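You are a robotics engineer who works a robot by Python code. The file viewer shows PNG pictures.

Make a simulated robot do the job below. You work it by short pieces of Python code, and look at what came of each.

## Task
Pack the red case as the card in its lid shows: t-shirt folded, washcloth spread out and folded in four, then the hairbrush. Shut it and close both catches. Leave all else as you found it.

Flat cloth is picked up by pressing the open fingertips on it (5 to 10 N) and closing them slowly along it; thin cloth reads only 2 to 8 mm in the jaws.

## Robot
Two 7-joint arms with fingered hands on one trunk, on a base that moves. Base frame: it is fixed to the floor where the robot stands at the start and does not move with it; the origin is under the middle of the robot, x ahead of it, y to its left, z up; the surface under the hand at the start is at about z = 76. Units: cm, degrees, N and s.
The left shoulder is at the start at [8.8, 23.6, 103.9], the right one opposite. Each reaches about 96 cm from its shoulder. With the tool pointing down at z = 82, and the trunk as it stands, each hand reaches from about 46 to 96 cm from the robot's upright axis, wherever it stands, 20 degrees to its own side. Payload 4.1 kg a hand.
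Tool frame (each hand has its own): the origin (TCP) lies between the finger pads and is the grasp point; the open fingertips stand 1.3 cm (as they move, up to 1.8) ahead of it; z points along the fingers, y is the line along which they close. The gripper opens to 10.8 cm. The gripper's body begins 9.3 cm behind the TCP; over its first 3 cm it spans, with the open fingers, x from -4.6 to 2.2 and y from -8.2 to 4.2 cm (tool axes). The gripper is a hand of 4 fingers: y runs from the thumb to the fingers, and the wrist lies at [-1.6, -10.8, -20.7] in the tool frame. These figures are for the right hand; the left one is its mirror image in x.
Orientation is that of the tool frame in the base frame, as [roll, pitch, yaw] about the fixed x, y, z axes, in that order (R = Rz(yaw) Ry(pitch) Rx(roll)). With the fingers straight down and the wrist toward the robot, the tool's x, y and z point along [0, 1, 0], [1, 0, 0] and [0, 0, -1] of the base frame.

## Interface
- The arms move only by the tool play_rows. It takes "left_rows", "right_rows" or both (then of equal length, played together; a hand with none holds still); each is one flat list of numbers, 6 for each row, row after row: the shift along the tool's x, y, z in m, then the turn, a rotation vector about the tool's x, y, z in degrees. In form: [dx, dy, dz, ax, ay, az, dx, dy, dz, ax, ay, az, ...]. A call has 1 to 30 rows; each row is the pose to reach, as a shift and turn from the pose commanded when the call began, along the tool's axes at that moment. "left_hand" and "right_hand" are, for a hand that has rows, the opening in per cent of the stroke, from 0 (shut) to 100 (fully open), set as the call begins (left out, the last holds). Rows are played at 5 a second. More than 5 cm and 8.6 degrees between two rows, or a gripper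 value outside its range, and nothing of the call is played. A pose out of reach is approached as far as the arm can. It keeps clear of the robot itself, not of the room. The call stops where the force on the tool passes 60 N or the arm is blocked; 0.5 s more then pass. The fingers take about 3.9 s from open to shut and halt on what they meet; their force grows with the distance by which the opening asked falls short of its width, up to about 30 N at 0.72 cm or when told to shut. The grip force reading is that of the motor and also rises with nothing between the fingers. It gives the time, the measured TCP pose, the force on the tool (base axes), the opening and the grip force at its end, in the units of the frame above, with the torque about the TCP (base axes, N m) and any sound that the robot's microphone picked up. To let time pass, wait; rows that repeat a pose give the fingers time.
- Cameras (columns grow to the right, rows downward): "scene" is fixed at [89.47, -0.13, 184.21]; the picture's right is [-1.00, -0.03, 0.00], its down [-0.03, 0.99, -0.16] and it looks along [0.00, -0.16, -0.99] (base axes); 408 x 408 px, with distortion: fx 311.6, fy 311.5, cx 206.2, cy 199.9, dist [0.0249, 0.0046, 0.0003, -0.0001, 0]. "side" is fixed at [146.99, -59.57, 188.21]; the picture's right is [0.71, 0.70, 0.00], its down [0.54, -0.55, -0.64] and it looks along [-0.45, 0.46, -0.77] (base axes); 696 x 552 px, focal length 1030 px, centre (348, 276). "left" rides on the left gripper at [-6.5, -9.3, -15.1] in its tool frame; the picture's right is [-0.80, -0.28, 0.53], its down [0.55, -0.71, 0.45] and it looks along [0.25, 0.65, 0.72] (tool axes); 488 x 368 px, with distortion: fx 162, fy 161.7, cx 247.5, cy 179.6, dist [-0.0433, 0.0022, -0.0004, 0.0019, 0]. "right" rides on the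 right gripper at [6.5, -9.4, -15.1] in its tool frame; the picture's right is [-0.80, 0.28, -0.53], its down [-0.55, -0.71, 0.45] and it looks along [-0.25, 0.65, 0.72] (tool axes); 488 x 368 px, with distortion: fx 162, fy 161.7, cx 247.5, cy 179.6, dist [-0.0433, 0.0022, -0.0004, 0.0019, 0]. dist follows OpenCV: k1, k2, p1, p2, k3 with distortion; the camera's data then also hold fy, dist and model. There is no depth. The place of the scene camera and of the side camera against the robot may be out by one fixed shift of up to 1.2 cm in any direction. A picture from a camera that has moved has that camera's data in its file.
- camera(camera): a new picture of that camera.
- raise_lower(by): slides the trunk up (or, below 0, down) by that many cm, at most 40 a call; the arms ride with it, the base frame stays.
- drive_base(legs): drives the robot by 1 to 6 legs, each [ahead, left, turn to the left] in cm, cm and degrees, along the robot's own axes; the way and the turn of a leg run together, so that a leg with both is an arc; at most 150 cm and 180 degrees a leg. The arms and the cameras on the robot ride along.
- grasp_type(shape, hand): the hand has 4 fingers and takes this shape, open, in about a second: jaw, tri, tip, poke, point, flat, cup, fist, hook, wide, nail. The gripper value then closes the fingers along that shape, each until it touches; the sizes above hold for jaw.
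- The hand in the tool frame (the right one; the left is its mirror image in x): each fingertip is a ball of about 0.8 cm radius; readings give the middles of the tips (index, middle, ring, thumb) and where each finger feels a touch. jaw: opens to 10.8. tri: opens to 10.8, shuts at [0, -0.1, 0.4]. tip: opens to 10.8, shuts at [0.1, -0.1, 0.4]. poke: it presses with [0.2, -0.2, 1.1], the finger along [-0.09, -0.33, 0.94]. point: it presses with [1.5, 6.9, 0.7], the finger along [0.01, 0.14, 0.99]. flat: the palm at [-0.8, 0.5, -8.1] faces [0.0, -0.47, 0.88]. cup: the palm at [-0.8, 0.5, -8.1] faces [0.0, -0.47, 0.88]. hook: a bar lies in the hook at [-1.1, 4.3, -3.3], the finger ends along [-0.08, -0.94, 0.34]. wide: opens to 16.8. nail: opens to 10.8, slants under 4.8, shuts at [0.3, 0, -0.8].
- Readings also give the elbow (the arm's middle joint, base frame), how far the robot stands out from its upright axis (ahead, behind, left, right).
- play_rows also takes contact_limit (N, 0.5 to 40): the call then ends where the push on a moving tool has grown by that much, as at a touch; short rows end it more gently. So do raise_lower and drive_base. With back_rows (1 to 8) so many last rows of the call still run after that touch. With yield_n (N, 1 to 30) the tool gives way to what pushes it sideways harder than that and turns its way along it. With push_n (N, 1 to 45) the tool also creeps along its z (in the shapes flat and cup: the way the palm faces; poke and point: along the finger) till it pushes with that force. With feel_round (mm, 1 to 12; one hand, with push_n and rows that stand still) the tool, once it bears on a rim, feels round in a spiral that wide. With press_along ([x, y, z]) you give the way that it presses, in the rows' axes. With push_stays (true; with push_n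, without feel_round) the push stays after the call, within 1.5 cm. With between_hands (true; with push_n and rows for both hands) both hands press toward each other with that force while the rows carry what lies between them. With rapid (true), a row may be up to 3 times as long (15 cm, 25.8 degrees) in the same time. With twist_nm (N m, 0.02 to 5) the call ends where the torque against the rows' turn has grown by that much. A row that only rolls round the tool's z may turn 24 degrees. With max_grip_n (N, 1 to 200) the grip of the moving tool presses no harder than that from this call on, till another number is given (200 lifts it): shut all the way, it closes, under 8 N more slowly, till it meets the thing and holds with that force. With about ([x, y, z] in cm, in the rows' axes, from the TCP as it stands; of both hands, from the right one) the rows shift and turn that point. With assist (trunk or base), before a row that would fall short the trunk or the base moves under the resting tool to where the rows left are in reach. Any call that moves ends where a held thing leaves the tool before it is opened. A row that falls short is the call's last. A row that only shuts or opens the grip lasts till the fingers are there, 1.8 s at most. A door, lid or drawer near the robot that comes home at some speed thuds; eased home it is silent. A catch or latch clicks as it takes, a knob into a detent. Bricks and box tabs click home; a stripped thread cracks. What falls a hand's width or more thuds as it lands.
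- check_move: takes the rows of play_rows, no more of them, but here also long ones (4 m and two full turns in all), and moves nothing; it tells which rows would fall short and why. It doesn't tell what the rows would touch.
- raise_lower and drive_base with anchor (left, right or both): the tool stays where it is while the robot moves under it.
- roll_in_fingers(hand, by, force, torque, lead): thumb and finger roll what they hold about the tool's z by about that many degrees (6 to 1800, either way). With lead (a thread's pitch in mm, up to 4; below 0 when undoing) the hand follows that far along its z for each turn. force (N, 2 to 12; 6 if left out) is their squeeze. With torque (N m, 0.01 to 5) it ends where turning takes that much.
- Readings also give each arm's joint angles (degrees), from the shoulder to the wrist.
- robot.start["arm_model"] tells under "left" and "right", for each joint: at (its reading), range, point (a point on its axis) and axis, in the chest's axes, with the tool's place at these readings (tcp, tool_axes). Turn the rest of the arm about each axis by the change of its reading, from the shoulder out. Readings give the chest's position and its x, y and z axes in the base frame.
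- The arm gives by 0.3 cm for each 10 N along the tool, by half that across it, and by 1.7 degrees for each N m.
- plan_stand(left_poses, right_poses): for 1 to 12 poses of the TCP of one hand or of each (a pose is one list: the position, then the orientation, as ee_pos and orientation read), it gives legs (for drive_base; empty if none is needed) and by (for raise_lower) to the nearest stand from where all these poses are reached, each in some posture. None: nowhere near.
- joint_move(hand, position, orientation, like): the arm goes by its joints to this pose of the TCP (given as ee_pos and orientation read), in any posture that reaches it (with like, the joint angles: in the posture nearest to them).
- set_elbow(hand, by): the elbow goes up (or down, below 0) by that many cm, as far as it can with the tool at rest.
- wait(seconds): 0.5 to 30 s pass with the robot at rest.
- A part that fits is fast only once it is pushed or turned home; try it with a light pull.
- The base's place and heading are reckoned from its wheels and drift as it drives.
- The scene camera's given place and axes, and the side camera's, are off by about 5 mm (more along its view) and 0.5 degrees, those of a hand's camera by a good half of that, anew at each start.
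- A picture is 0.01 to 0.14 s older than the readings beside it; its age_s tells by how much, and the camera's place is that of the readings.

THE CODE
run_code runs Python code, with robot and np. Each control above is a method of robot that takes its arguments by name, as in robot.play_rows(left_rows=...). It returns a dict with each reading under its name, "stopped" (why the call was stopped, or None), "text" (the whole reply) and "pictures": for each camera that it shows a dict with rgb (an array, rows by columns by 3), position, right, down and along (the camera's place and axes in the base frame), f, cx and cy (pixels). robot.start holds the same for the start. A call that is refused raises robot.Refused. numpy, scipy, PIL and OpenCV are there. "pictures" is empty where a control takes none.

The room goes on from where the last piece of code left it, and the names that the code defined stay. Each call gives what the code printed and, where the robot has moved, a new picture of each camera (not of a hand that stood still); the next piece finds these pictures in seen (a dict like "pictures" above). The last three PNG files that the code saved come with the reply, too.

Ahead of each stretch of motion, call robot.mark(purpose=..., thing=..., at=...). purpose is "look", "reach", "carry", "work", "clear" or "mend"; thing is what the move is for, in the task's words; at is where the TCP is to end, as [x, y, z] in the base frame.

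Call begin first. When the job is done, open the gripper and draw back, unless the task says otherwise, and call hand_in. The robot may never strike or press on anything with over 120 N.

Request:
begin()

```text
The code runs in /workdir/runs/start0.
time_s: 0.0
left_ee_pos: [63.99, 20.95, 90.06]
left_orientation: [-179.9, 0.0, 90.1]
left_ft_force: [0.0, 0.0, 0.0]
left_wrist_torque: [0.0, 0.0, 0.0]
left_grip_width: 10.77
left_finger_force: 0.1
left_shape: jaw
left_fingertips: [[-0.96, 6.08, 0.42], [1.03, 6.2, 0.46], [2.8, 6.22, 0.0], [0.69, -6.12, 0.22]]
left_joint angles: [57.6, 55.1, -40.0, 123.7, 51.8, -97.2, 65.8]
left_elbow: [36.7, 49.0, 96.2]
right_ee_pos: [62.53, -21.69, 96.96]
right_orientation: [-179.9, 0.0, 90.0]
right_ft_force: [0.0, 0.0, 0.0]
right_wrist_torque: [0.0, 0.0, 0.0]
right_grip_width: 10.8
right_finger_force: 0.1
right_shape: jaw
right_fingertips: [[0.87, 6.14, 0.42], [-1.04, 6.21, 0.43], [-2.81, 6.21, 0.0], [-0.65, -6.05, 0.14]]
right_joint angles: [72.7, 64.2, -39.8, 103.8, -112.3, 91.9, -130.8]
right_elbow: [36.1, -50.7, 106.6]
trunk travel left (down, up): [-53.6, 40.4]
robot x, y, heading: [-0.32, -0.04, 0.1]
stands out: [72.0, 29.0, 57.0, 59.0]
chest position: [0.45, -0.02, 102.86]
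chest axes: [[1.0, 0.0, -0.0043], [0.0, 1.0, 0.0001], [0.0043, -0.0001, 1.0]]
at 0 s; pictures: scene, right, left, side
```

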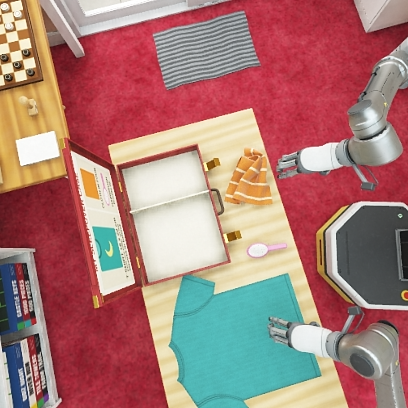

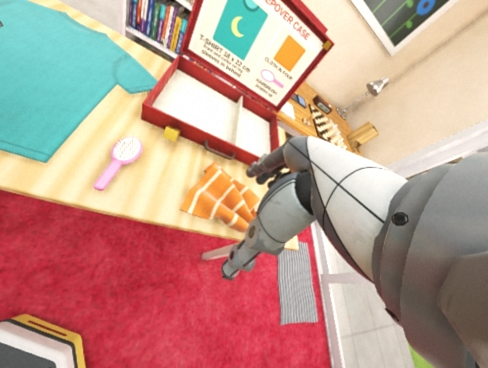

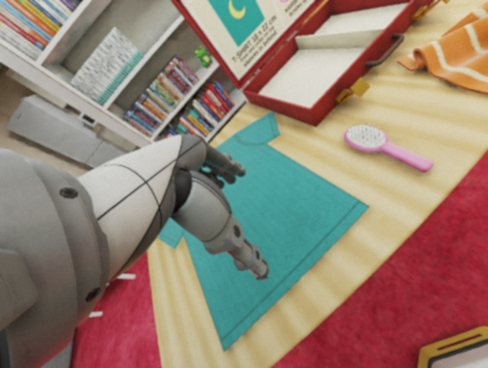

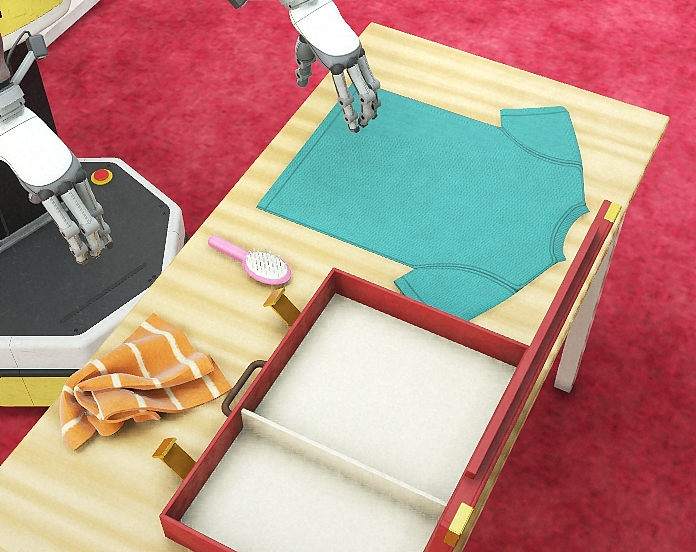

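```python
from PIL import Image
import cv2, os
print(robot.start.keys())
P=robot.start['pictures']
for k,v in P.items():
    print(k,{a:(b if a!='rgb' else b.shape) for a,b in v.items()})
def crop(img,x0,y0,x1,y1,s,name,rot=0):
    im=Image.fromarray(img).crop((x0,y0,x1,y1)).resize((int((x1-x0)*s),int((y1-y0)*s)),Image.BICUBIC)
    if rot: im=im.rotate(rot,expand=True,resample=Image.BICUBIC)
    im.save(name)
crop(P['right']['rgb'],170,0,340,130,6,'a.png')
crop(P['scene']['rgb'],55,130,155,310,6,'b.png',rot=-90)
crop(P['scene']['rgb'],0,0,408,408,2.8,'c.png')
print(robot.start['arm_model'])
print(os.listdir('.'))
```

```text
dict_keys(['stopped', 'text', 'time_s', 'left_ee_pos', 'left_orientation', 'left_ft_force', 'left_wrist_torque', 'left_grip_width', 'left_finger_force', 'left_shape', 'left_fingertips', 'left_joint angles', 'left_elbow', 'right_ee_pos', 'right_orientation', 'right_ft_force', 'right_wrist_torque', 'right_grip_width', 'right_finger_force', 'right_shape', 'right_fingertips', 'right_joint angles', 'right_elbow', 'trunk travel left (down, up)', 'robot x, y, heading', 'stands out', 'chest position', 'chest axes', 'pictures', 'arm_model'])
scene {'position': array([ 8.9470e+01, -1.3000e-01,  1.8421e+02]), 'right': array([-0.9996, -0.0284,  0.    ]), 'down': array([-0.0281,  0.9869, -0.1586]), 'along': array([ 0.0045, -0.1585, -0.9873]), 'f': 311.6, 'cx': 206.2, 'cy': 199.9, 'fy': 311.5, 'dist': array([ 0.0249,  0.0046,  0.0003, -0.0001,  0.    ]), 'model': 'radial', 'age_s': 0.095, 'rgb': (408, 408, 3)}
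right {'position': array([ 53.21, -15.2 , 112.11]), 'right': array([ 0.2848, -0.7972,  0.5325]), 'down': array([-0.7048, -0.5507, -0.4474]), 'along': array([ 0.6498, -0.2478, -0.7186]), 'f': 162.0, 'cx': 247.5, 'cy': 179.6, 'fy': 161.7, 'dist': array([-0.0433,  0.0022, -0.0004,  0.0019,  0.    ]), 'model': 'radial', 'age_s': 0.036, 'rgb': (368, 488, 3)}
left {'position': array([ 54.58,  14.49, 105.11]), 'right': array([-0.2813, -0.7987, -0.5318]), 'down': array([-0.7081,  0.5468, -0.4467]), 'along': array([ 0.6476,  0.2509, -0.7195]), 'f': 162.0, 'cx': 247.5, 'cy': 179.6, 'fy': 161.7, 'dist': array([-0.0433,  0.0022, -0.0004,  0.0019,  0.    ]), 'model': 'radial', 'age_s': 0.026, 'rgb': (368, 488, 3)}
side {'position': array([146.99, -59.57, 188.21]), 'right': array([0.7132, 0.7009, 0.    ]), 'down': array([ 0.537 , -0.5464, -0.6427]), 'along': array([-0.4505,  0.4584, -0.7661]), 'f': 1030.0, 'cx': 348.0, 'cy': 276.0, 'age_s': 0.094, 'rgb': (552, 696, 3)}
{'left': {'at': [57.58, 55.1, -39.95, 123.66, 51.79, -97.15, 65.84], 'range': [[-66.0, 170.0], [-23.0, 147.0], [-147.0, 147.0], [2.0, 144.0], [-164.0, 164.0], [-115.0, 115.0], [-172.0, 172.0]], 'point': [[6.55, 16.58, 0.06], [8.39, 23.64, 1.03], [16.05, 31.82, -1.5], [36.26, 48.97, -6.53], [41.94, 40.21, -2.98], [52.24, 22.58, 8.4], [55.58, 22.59, 4.03]], 'axis': [[0.0013, -0.9554, -0.2954], [0.5326, -0.2493, 0.8088], [-0.6669, -0.712, 0.2197], [0.0574, -0.343, -0.9376], [-0.2487, 0.9046, -0.3462], [-0.7243, -0.411, -0.5536], [-0.6071, -0.0005, 0.7946]], 'slides': [False, False, False, False, False, False, False], 'tcp': [63.21, 20.97, -12.22], 'tool_axes': [[-0.0017, 1.0, -0.0007], [1.0, 0.0017, 0.0067], [0.0067, -0.0007, -1.0]]}, 'right': {'at': [72.7, 64.19, -39.75, 103.82, -112.27, 91.93, -130.84], 'range': [[-66.0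, 170.0], [-23.0, 147.0], [-147.0, 147.0], [2.0, 144.0], [-164.0, 164.0], [-115.0, 115.0], [-172.0, 172.0]], 'point': [[6.55, -16.55, 0.06], [8.62, -23.46, 1.53], [16.1, -32.17, 1.82], [35.67, -50.64, 3.9], [43.44, -44.52, 8.78], [50.7, -23.28, 15.29], [54.05, -23.28, 10.92]], 'axis': [[-0.0013, -0.9553, 0.2956], [-0.2934, -0.2823, -0.9134], [0.6511, -0.7586, 0.0253], [-0.3506, -0.271, 0.8965], [0.4982, 0.7566, 0.4235], [-0.601, 0.6534, -0.4603], [0.6079, -0.0003, -0.794]], 'slides': [False, False, False, False, False, False, False], 'tcp': [61.68, -21.67, -5.33], 'tool_axes': [[-0.0004, 1.0, -0.0007], [1.0, 0.0004, 0.0076], [0.0076, -0.0007, -1.0]]}}
['now.json', '.link', '.new', 'a.png', '.mark', 'c.png', '.shown', 'printed.txt', 'pics', 'b.png']
at 0 s; pictures: a.png, b.png, c.png
```

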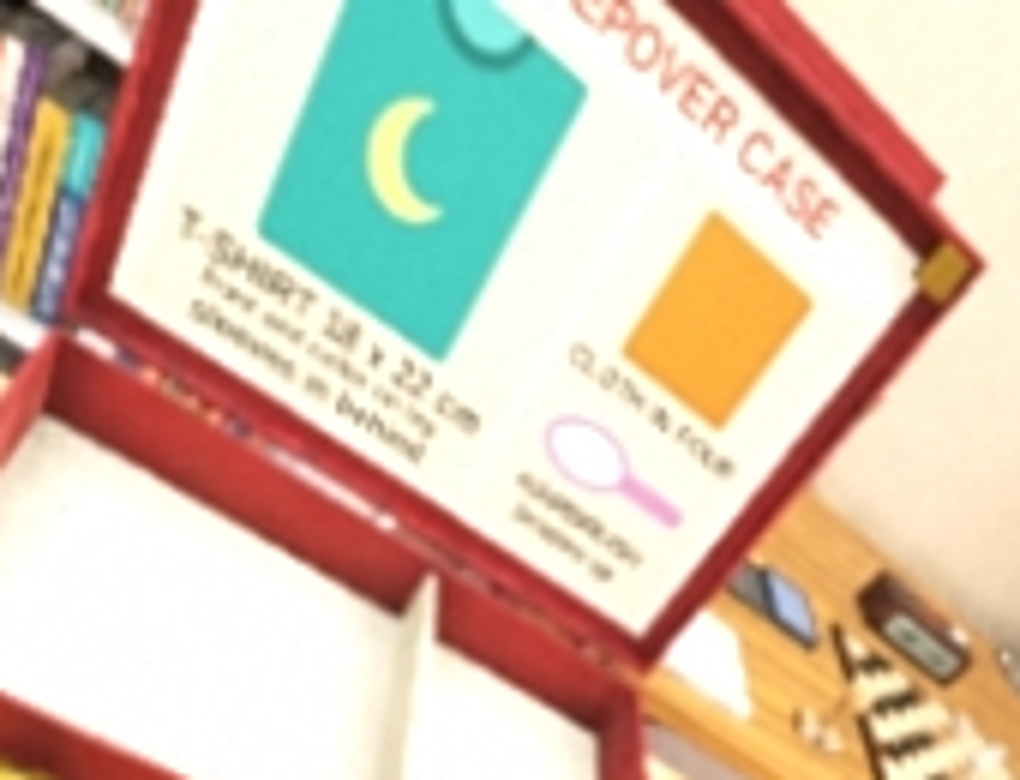

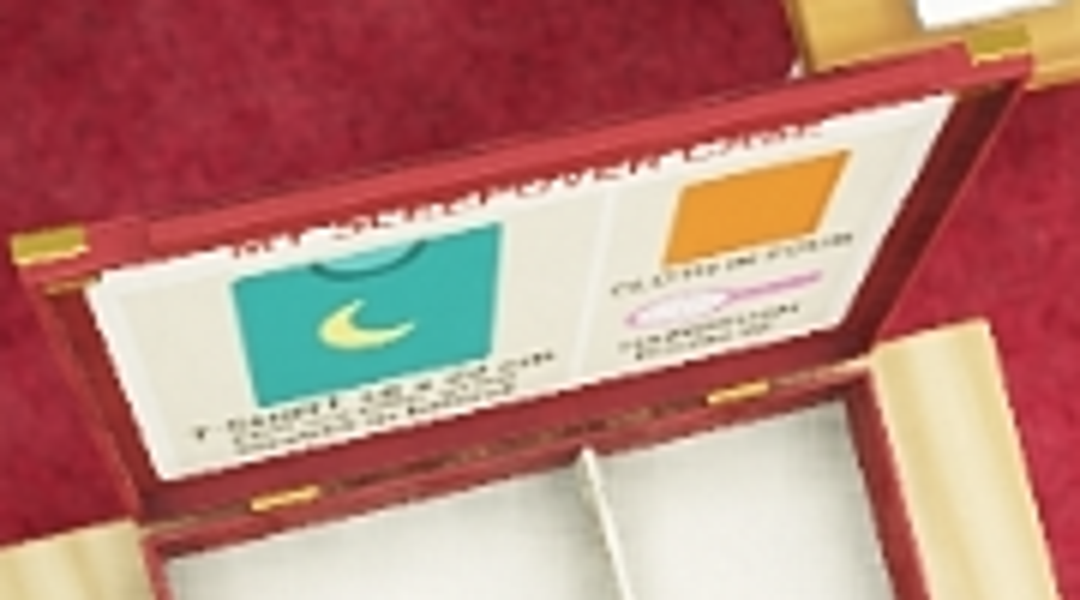

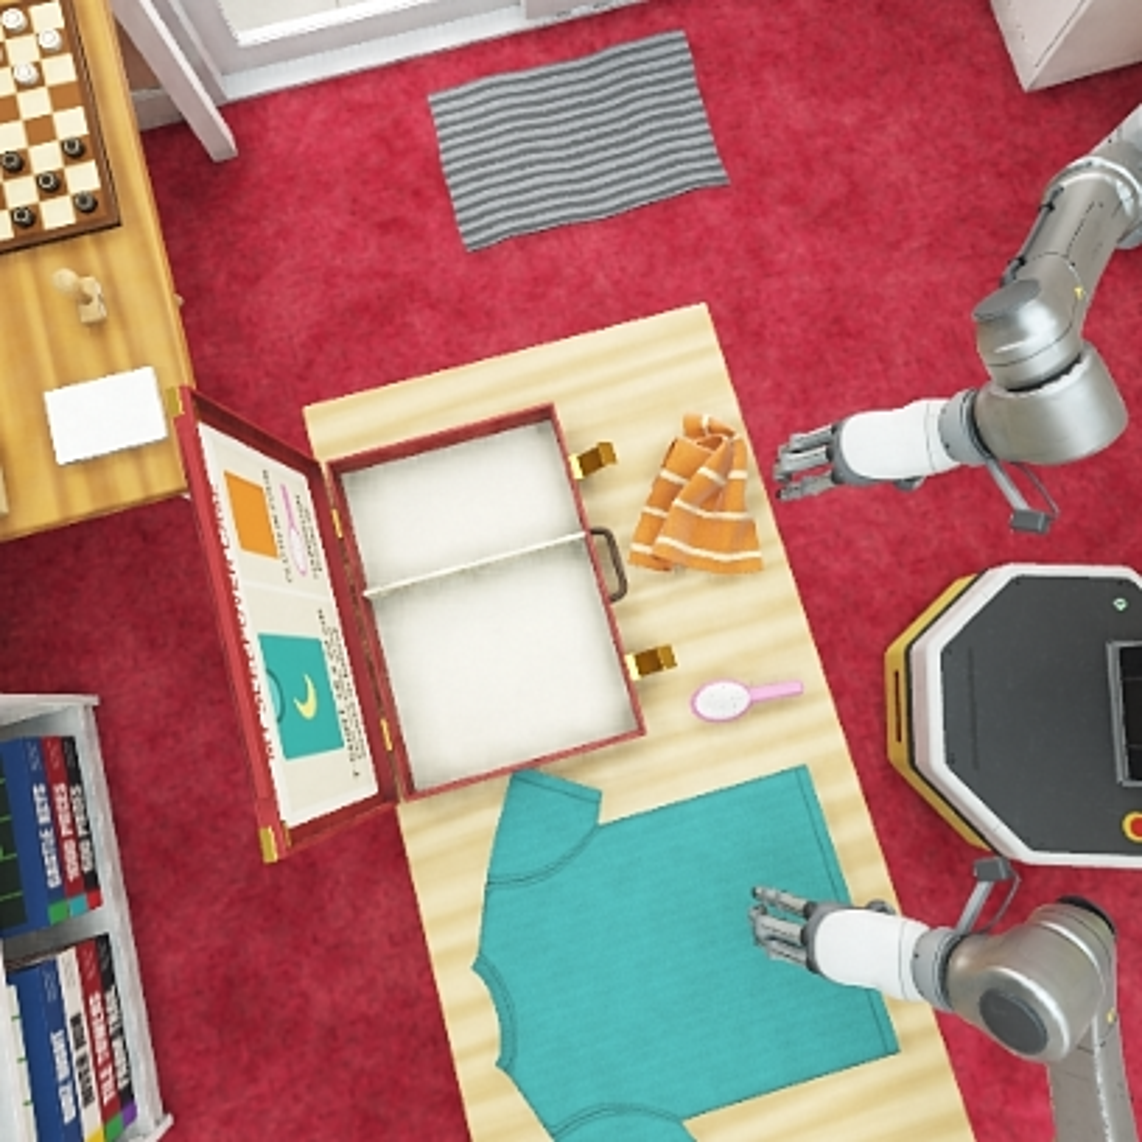

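```python
from scipy.spatial.transform import Rotation as Rot
def Kd(c):
    K=np.array([[c['f'],0,c['cx']],[0,c.get('fy',c['f']),c['cy']],[0,0,1.]])
    d=np.array(c.get('dist',np.zeros(5)),float)
    return K,d
def Rc(c): return np.array([c['right'],c['down'],c['along']],float)
def proj(c,X):
    X=np.atleast_2d(np.array(X,float)); Y=(X-c['position'])@Rc(c).T
    K,d=Kd(c); x=Y[:,0]/Y[:,2]; y=Y[:,1]/Y[:,2]; r2=x*x+y*y
    k=1+d[0]*r2+d[1]*r2*r2+d[4]*r2**3
    xd=x*k+2*d[2]*x*y+d[3]*(r2+2*x*x); yd=y*k+d[2]*(r2+2*y*y)+2*d[3]*x*y
    out=np.c_[K[0,0]*xd+K[0,2],K[1,1]*yd+K[1,2]]
    out[(Y[:,2]<=0.1)|(r2>6)]=-1e4
    return out
def ray(c,uv):
    K,d=Kd(c)
    p=cv2.undistortPointsIter(np.array([[uv]],float),K,d,None,None,(cv2.TERM_CRITERIA_COUNT|cv2.TERM_CRITERIA_EPS,50,1e-9))[0,0]
    v=np.array([p[0],p[1],1.])@Rc(c); return v/np.linalg.norm(v)
def onz(c,uv,z):
    v=ray(c,uv); o=np.array(c['position'],float); return o+v*(z-o[2])/v[2]
def tri(*obs):
    A=np.zeros((3,3));b=np.zeros(3)
    for c,uv in obs:
        v=ray(c,uv);M=np.eye(3)-np.outer(v,v);A+=M;b+=M@c['position']
    X=np.linalg.solve(A,b)
    return X,[float(np.linalg.norm(np.cross(X-c['position'],ray(c,uv)))) for c,uv in obs]
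def avg(name,n=6):
    ims=[]
    for i in range(n):
        c=robot.camera(camera=name)['pictures'][name]; ims.append(c['rgb'].astype(float))
    c=dict(c); c['rgb']=np.clip(np.mean(ims,0),0,255).astype(np.uint8); return c
def plane(c,O,U,V,w,h,s):
    # picture of the plane: O top-left, U right, V down
    u,v=np.meshgrid((np.arange(int(w*s)))/s,(np.arange(int(h*s)))/s)
    X=np.array(O)+u.reshape(-1,1)*np.array(U)+v.reshape(-1,1)*np.array(V)
    p=proj(c,X).astype(np.float32)
    return cv2.remap(c['rgb'],p[:,0].reshape(u.shape),p[:,1].reshape(u.shape),cv2.INTER_CUBIC)
A0={k:avg(k,8) for k in ['scene','side','left','right']}
crop(A0['side']['rgb'],0,0,696,552,2,'a.png')
crop(A0['right']['rgb'],0,0,340,260,4,'b.png')
crop(A0['left']['rgb'],130,0,488,368,3.5,'c.png')
```

```text
at 0 s; pictures: a.png, b.png, c.png
```

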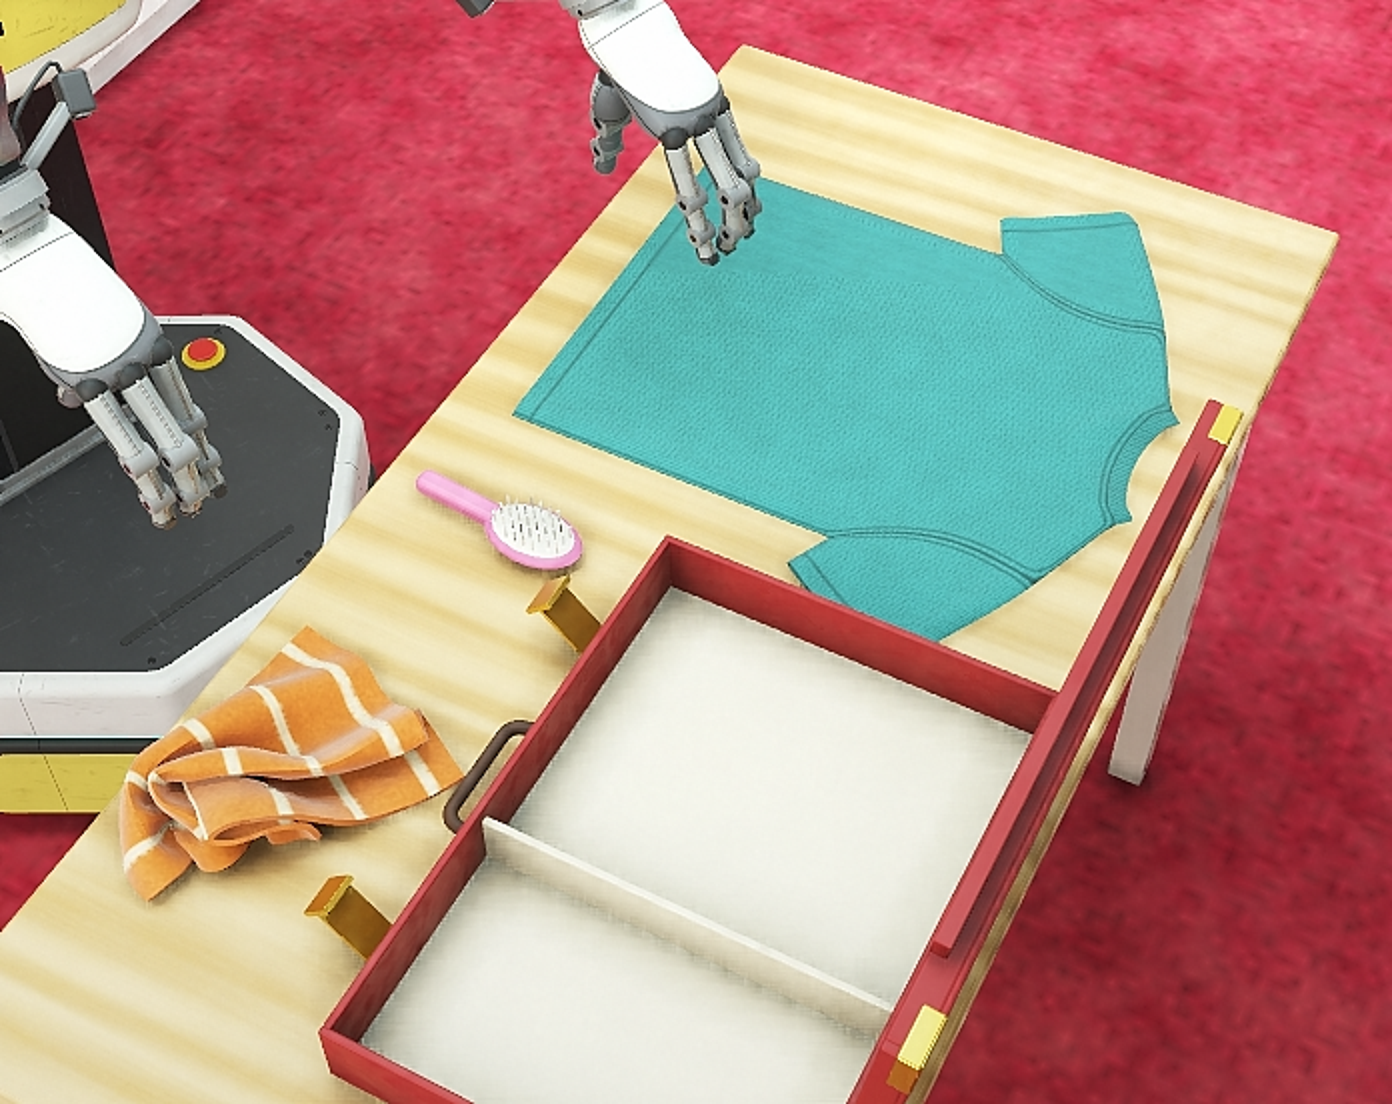

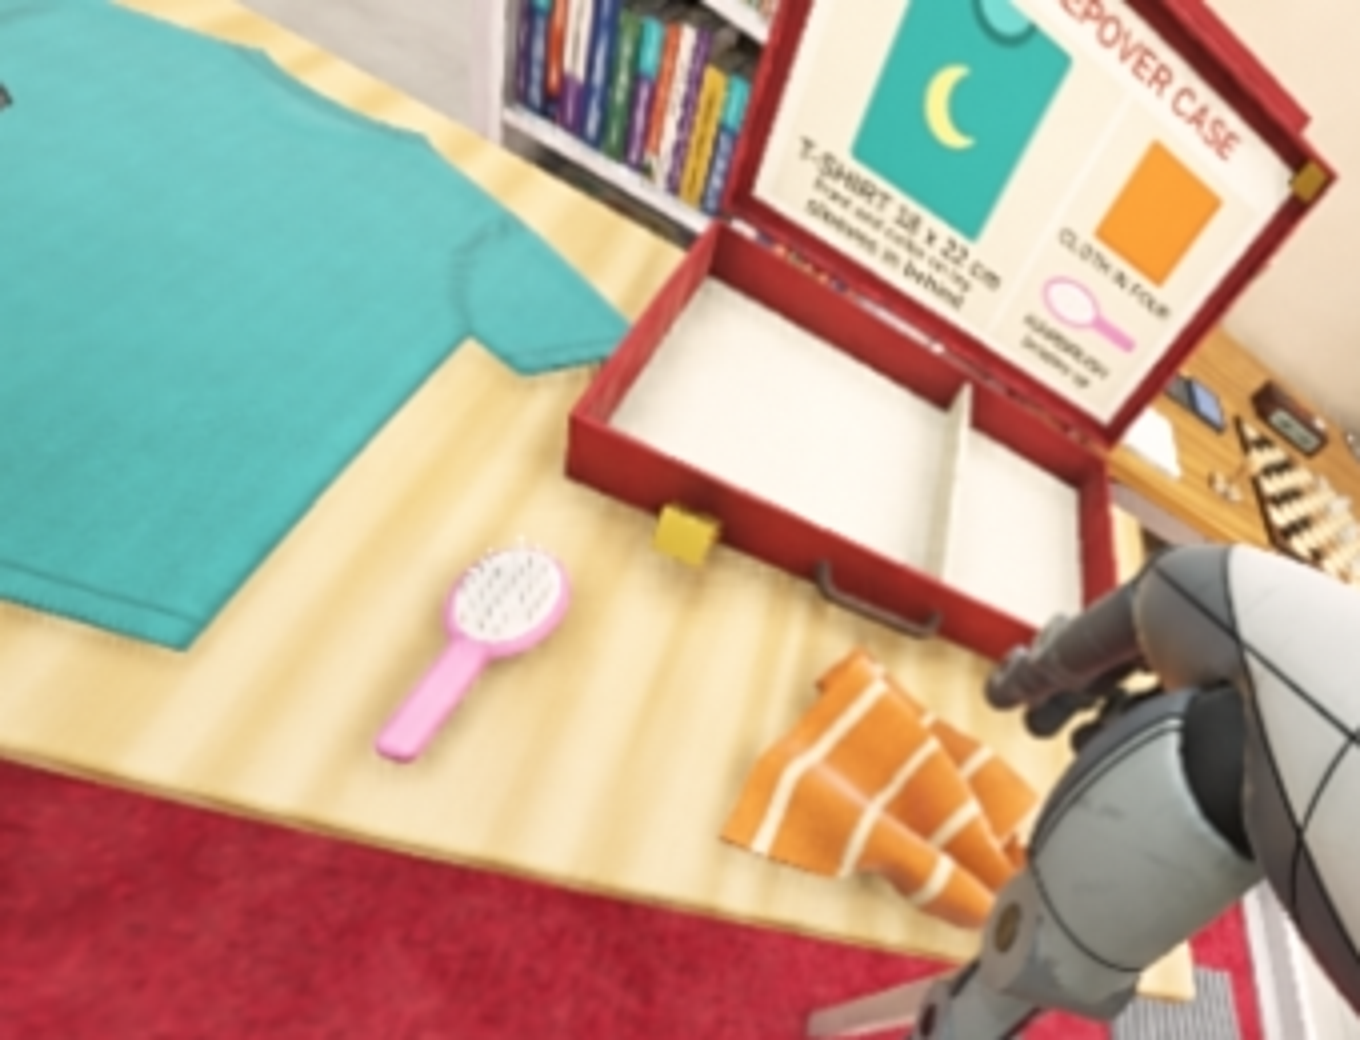

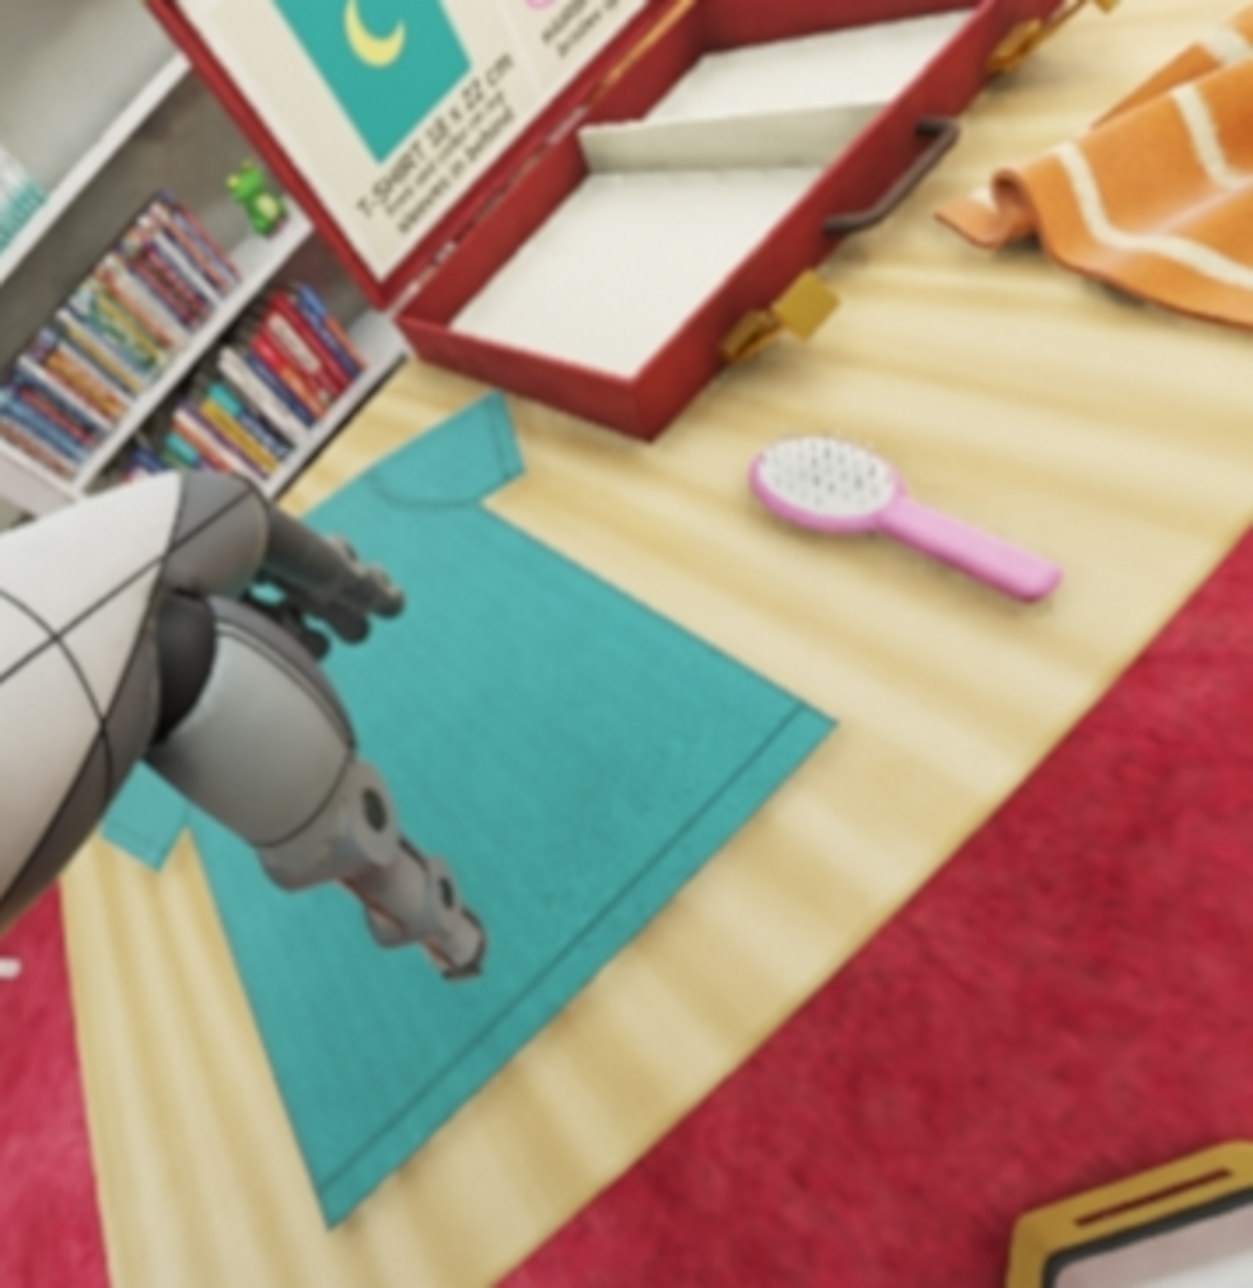

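```python
S,D,L,Rr=A0['scene'],A0['side'],A0['left'],A0['right']
s_=lambda x,y:(S,(x/2.8,y/2.8)); d_=lambda x,y:(D,(x/2,y/2)); r_=lambda x,y:(Rr,(x/4,y/4)); l_=lambda x,y:(L,(130+x/3.5,y/3.5))
np.set_printoptions(precision=2,suppress=True,linewidth=160)
pts={
'hemR':[s_(806.5,765),d_(513,414),r_(187,651),l_(838,722)],
'hemL':[s_(899,1052),l_(329,1228)],
'pitR':[s_(599,826),d_(828,536),r_(471,338),l_(481,503)],
'slvRin':[s_(602,791),d_(789,563),r_(527,376),l_(525,471)],
'slvRout':[s_(513,771),l_(501,391)],
'colR':[s_(472,967),d_(1131,520),r_(424,134)],
'colL':[s_(496,1066),d_(1178,425),r_(263,49)],
'caseFL top':[s_(646,736),d_(668,536),r_(570,415),l_(637,379)],
'caseFR top':[s_(554,404),d_(319,1031)],
'caseBL top':[s_(403,801),r_(722,219),l_(396,319)],
'caseFL bot':[r_(567,474),l_(650,441)],
'div front top':[s_(585,535),d_(485,820)],
'div back top':[s_(364,595),r_(968,383),l_(581,129)],
'lid TL':[s_(264,862),d_(1244,411)],
'brush end':[s_(803,687),d_(417,479),r_(393,757),l_(1052,588)],
'cloth c1':[s_(763,570),d_(307,626),r_(722,835)],
'cloth c2':[s_(630,568),d_(465,776),l_(937,214)],
}
for k,v in pts.items():
    X,e=tri(*v); print(k,X,np.round(e,2))
    if len(v)==4: print('    hands',tri(*v[2:])[0],'fixed',tri(*v[:2])[0])
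for n,p in dict(tFR=s_(706,303),tBR=s_(303,408),tFL=d_(746,44),tBL=d_(1339,234),slvLin=d_(1001,219),slvLout=d_(1131,212),pitL=d_(1003,255)).items(): print(n,onz(*p,76))
```

```text
hemR [61.94  7.43 76.41] [0.7  0.07 0.24 0.59]
    hands [62.17  7.93 75.97] fixed [62.03  6.94 76.8 ]
hemL [52.39 37.47 78.47] [0.21 0.21]
pitR [86.73 15.16 76.44] [0.64 0.21 0.21 0.62]
    hands [87.48 15.82 75.88] fixed [86.69 14.8  76.36]
slvRin [86.58 11.19 76.62] [0.76 0.16 0.25 0.75]
    hands [87.65 11.87 75.78] fixed [86.49 10.78 76.64]
slvRout [97.07  8.98 76.05] [0.45 0.45]
colR [101.04  31.09  76.72] [0.58 0.48 0.52]
colL [97.89 41.22 76.69] [0.47 0.45 0.34]
caseFL top [81.66  4.14 81.55] [0.46 0.25 0.29 0.3 ]
    hands [81.65  4.43 81.66] fixed [81.59  3.91 81.31]
caseFR top [ 93.48 -35.91  81.08] [0.16 0.16]
caseBL top [109.08  12.34  81.54] [0.59 0.32 0.64]
caseFL bot [82.2   4.68 76.37] [0.01 0.01]
div front top [ 89.27 -19.69  80.43] [0.22 0.22]
div back top [115.31 -11.07  81.21] [0.67 0.11 0.57]
lid TL [114.69  13.71 110.28] [0.36 0.36]
brush end [62.3  -1.96 76.83] [0.56 0.28 0.37 0.53]
    hands [62.51 -1.51 76.62] fixed [62.25 -2.4  77.08]
cloth c1 [ 67.02 -16.24  76.92] [0.49 0.16 0.54]
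cloth c2 [ 83.76 -16.48  76.4 ] [0.41 0.22 0.46]
tFR [ 74.03 -52.17  76.  ]
tBR [125.85 -36.29  76.  ]
tFL [42.54 53.11 76.  ]
tBL [94.7  68.56 76.  ]
slvLin [73.84 50.66 76.  ]
slvLout [80.94 58.86 76.  ]
pitL [76.74 47.34 76.  ]
at 0 s; pictures: none, as the robot has not moved
```

```python
from scipy.optimize import least_squares
def adj(c,p):
    c=dict(c); R=Rot.from_rotvec(np.radians(p[3:6])).as_matrix()
    c['position']=np.array(c['position'])+p[:3]
    for k in ['right','down','along']: c[k]=R@np.array(c[k])
    return c
names={id(S):0,id(D):1,id(L):2,id(Rr):3}
flat={'hemR','hemL','pitR','slvRin','slvRout','colR','colL'}
use={k:v for k,v in pts.items()}
X0=np.array([tri(*v)[0] for v in use.values()])
def res(x):
    cp=x[:24].reshape(4,6); sh=x[24:27]; zt=x[27]; X=x[28:].reshape(-1,3)
    cams=[adj(c,cp[i]+(np.r_[sh,0,0,0] if i<2 else 0)) for i,c in enumerate([S,D,L,Rr])]
    r=[]
    for (k,v),Xk in zip(use.items(),X):
        for c,uv in v: r+=list((proj(cams[names[id(c)]],Xk)[0]-uv)/0.7)
        if k in flat: r.append((Xk[2]-zt)/0.1)
    r+=list(cp[:2,:3].ravel()/0.4)+list(cp[:2,3:].ravel()/0.35)+list(cp[2:,:3].ravel()/0.2)+list(cp[2:,3:].ravel()/0.2)+list(sh/0.6)+[(zt-76.2)/0.6]
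    return np.array(r)
sol=least_squares(res,np.r_[np.zeros(27),76,X0.ravel()],loss='soft_l1')
x=sol.x; print(x[:24].reshape(4,6),x[24:28],np.abs(sol.fun).max(),np.sqrt(np.mean(sol.fun**2)))
CAL={'scene':x[0:6]+np.r_[x[24:27],0,0,0],'side':x[6:12]+np.r_[x[24:27],0,0,0]}
TH=np.radians(16.7); U=np.array([np.cos(TH),np.sin(TH),0]); V=np.array([-np.sin(TH),np.cos(TH),0]); Z=np.array([0,0,1.])
T2B=np.c_[U,V,Z]
def B(u,v,z): return T2B@np.array([u,v,z],float)
def T(X): return np.array(X,float)@T2B
for k,Xk in zip(use,x[28:].reshape(-1,3)): print(k,Xk,T(Xk))
from PIL import ImageDraw
def top(c,u0,u1,v0,v1,z=76.1,s=12,name=None,grid=5,marks=()):
    # picture: up = +u, left = +v
    w,h=v1-v0,u1-u0
    a,b=np.meshgrid((np.arange(int(w*s))+.5)/s,(np.arange(int(h*s))+.5)/s)
    X=B(u1,v1,z)+a.reshape(-1,1)*(-V)+b.reshape(-1,1)*(-U)
    p=(proj(c,X)-0.5).astype(np.float32)
    im=Image.fromarray(cv2.remap(c['rgb'],p[:,0].reshape(a.shape),p[:,1].reshape(a.shape),cv2.INTER_CUBIC))
    d=ImageDraw.Draw(im,'RGBA')
    if grid:
        for u in np.arange(np.ceil(u0/grid)*grid,u1,grid):
            d.line([(0,(u1-u)*s),(w*s,(u1-u)*s)],fill=(0,0,0,50)); d.text((2,(u1-u)*s-11),'%g'%u,fill=(0,0,160,255))
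        for v in np.arange(np.ceil(v0/grid)*grid,v1,grid):
            d.line([((v1-v)*s,0),((v1-v)*s,h*s)],fill=(0,0,0,50)); d.text(((v1-v)*s+2,2),'%g'%v,fill=(0,0,160,255))
    for u,v in marks:
        cx,cy=(v1-v)*s,(u1-u)*s; d.ellipse([cx-3,cy-3,cx+3,cy+3],outline=(255,0,0,255))
    if name: im.save(name)
    return im
def cal(name,c): return adj(c,CAL[name]) if name in CAL else c
Sc,Dc=cal('scene',S),cal('side',D)
top(Sc,50,116,-76,44,name='a.png'); top(Dc,50,116,-76,44,name='b.png')
```

```text
[[ 0.19  0.13  0.4   0.26 -0.16 -0.05]
 [-0.14 -0.   -0.14  0.08 -0.2   0.04]
 [-0.   -0.08 -0.07 -0.   -0.   -0.02]
 [-0.01  0.04  0.03 -0.09  0.13  0.04]] [ 0.1   0.31  0.39 76.18] 2.0072736858899787 0.5259848169649592
hemR [62.07  7.86 76.15] [ 61.72 -10.31  76.15]
hemL [52.03 39.47 76.18] [61.18 22.85 76.18]
pitR [87.04 15.63 76.17] [ 87.86 -10.04  76.17]
slvRin [86.86 11.71 76.23] [ 86.56 -13.74  76.23]
slvRout [97.45  9.44 76.14] [ 96.05 -18.96  76.14]
colR [101.52  32.14  76.19] [106.47   1.61  76.19]
colL [98.32 42.29 76.18] [106.33  12.25  76.18]
caseFL top [81.95  4.51 81.32] [ 79.79 -19.23  81.32]
caseFR top [ 93.9  -35.38  81.09] [ 79.78 -60.87  81.09]
caseBL top [109.85  12.8   81.08] [108.89 -19.31  81.08]
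caseFL bot [82.04  4.63 76.43] [ 79.91 -19.14  76.43]
div front top [ 89.67 -19.08  80.36] [ 80.4  -44.04  80.36]
div back top [115.97 -10.91  80.85] [107.95 -43.77  80.85]
lid TL [115.12  14.32 110.64] [114.38 -19.37 110.64]
brush end [62.43 -1.57 76.64] [ 59.34 -19.44  76.64]
cloth c1 [ 67.16 -15.77  76.44] [ 59.8  -34.4   76.44]
cloth c2 [ 84.08 -16.25  76.37] [ 75.87 -39.73  76.37]
at 0 s; pictures: a.png, b.png
```

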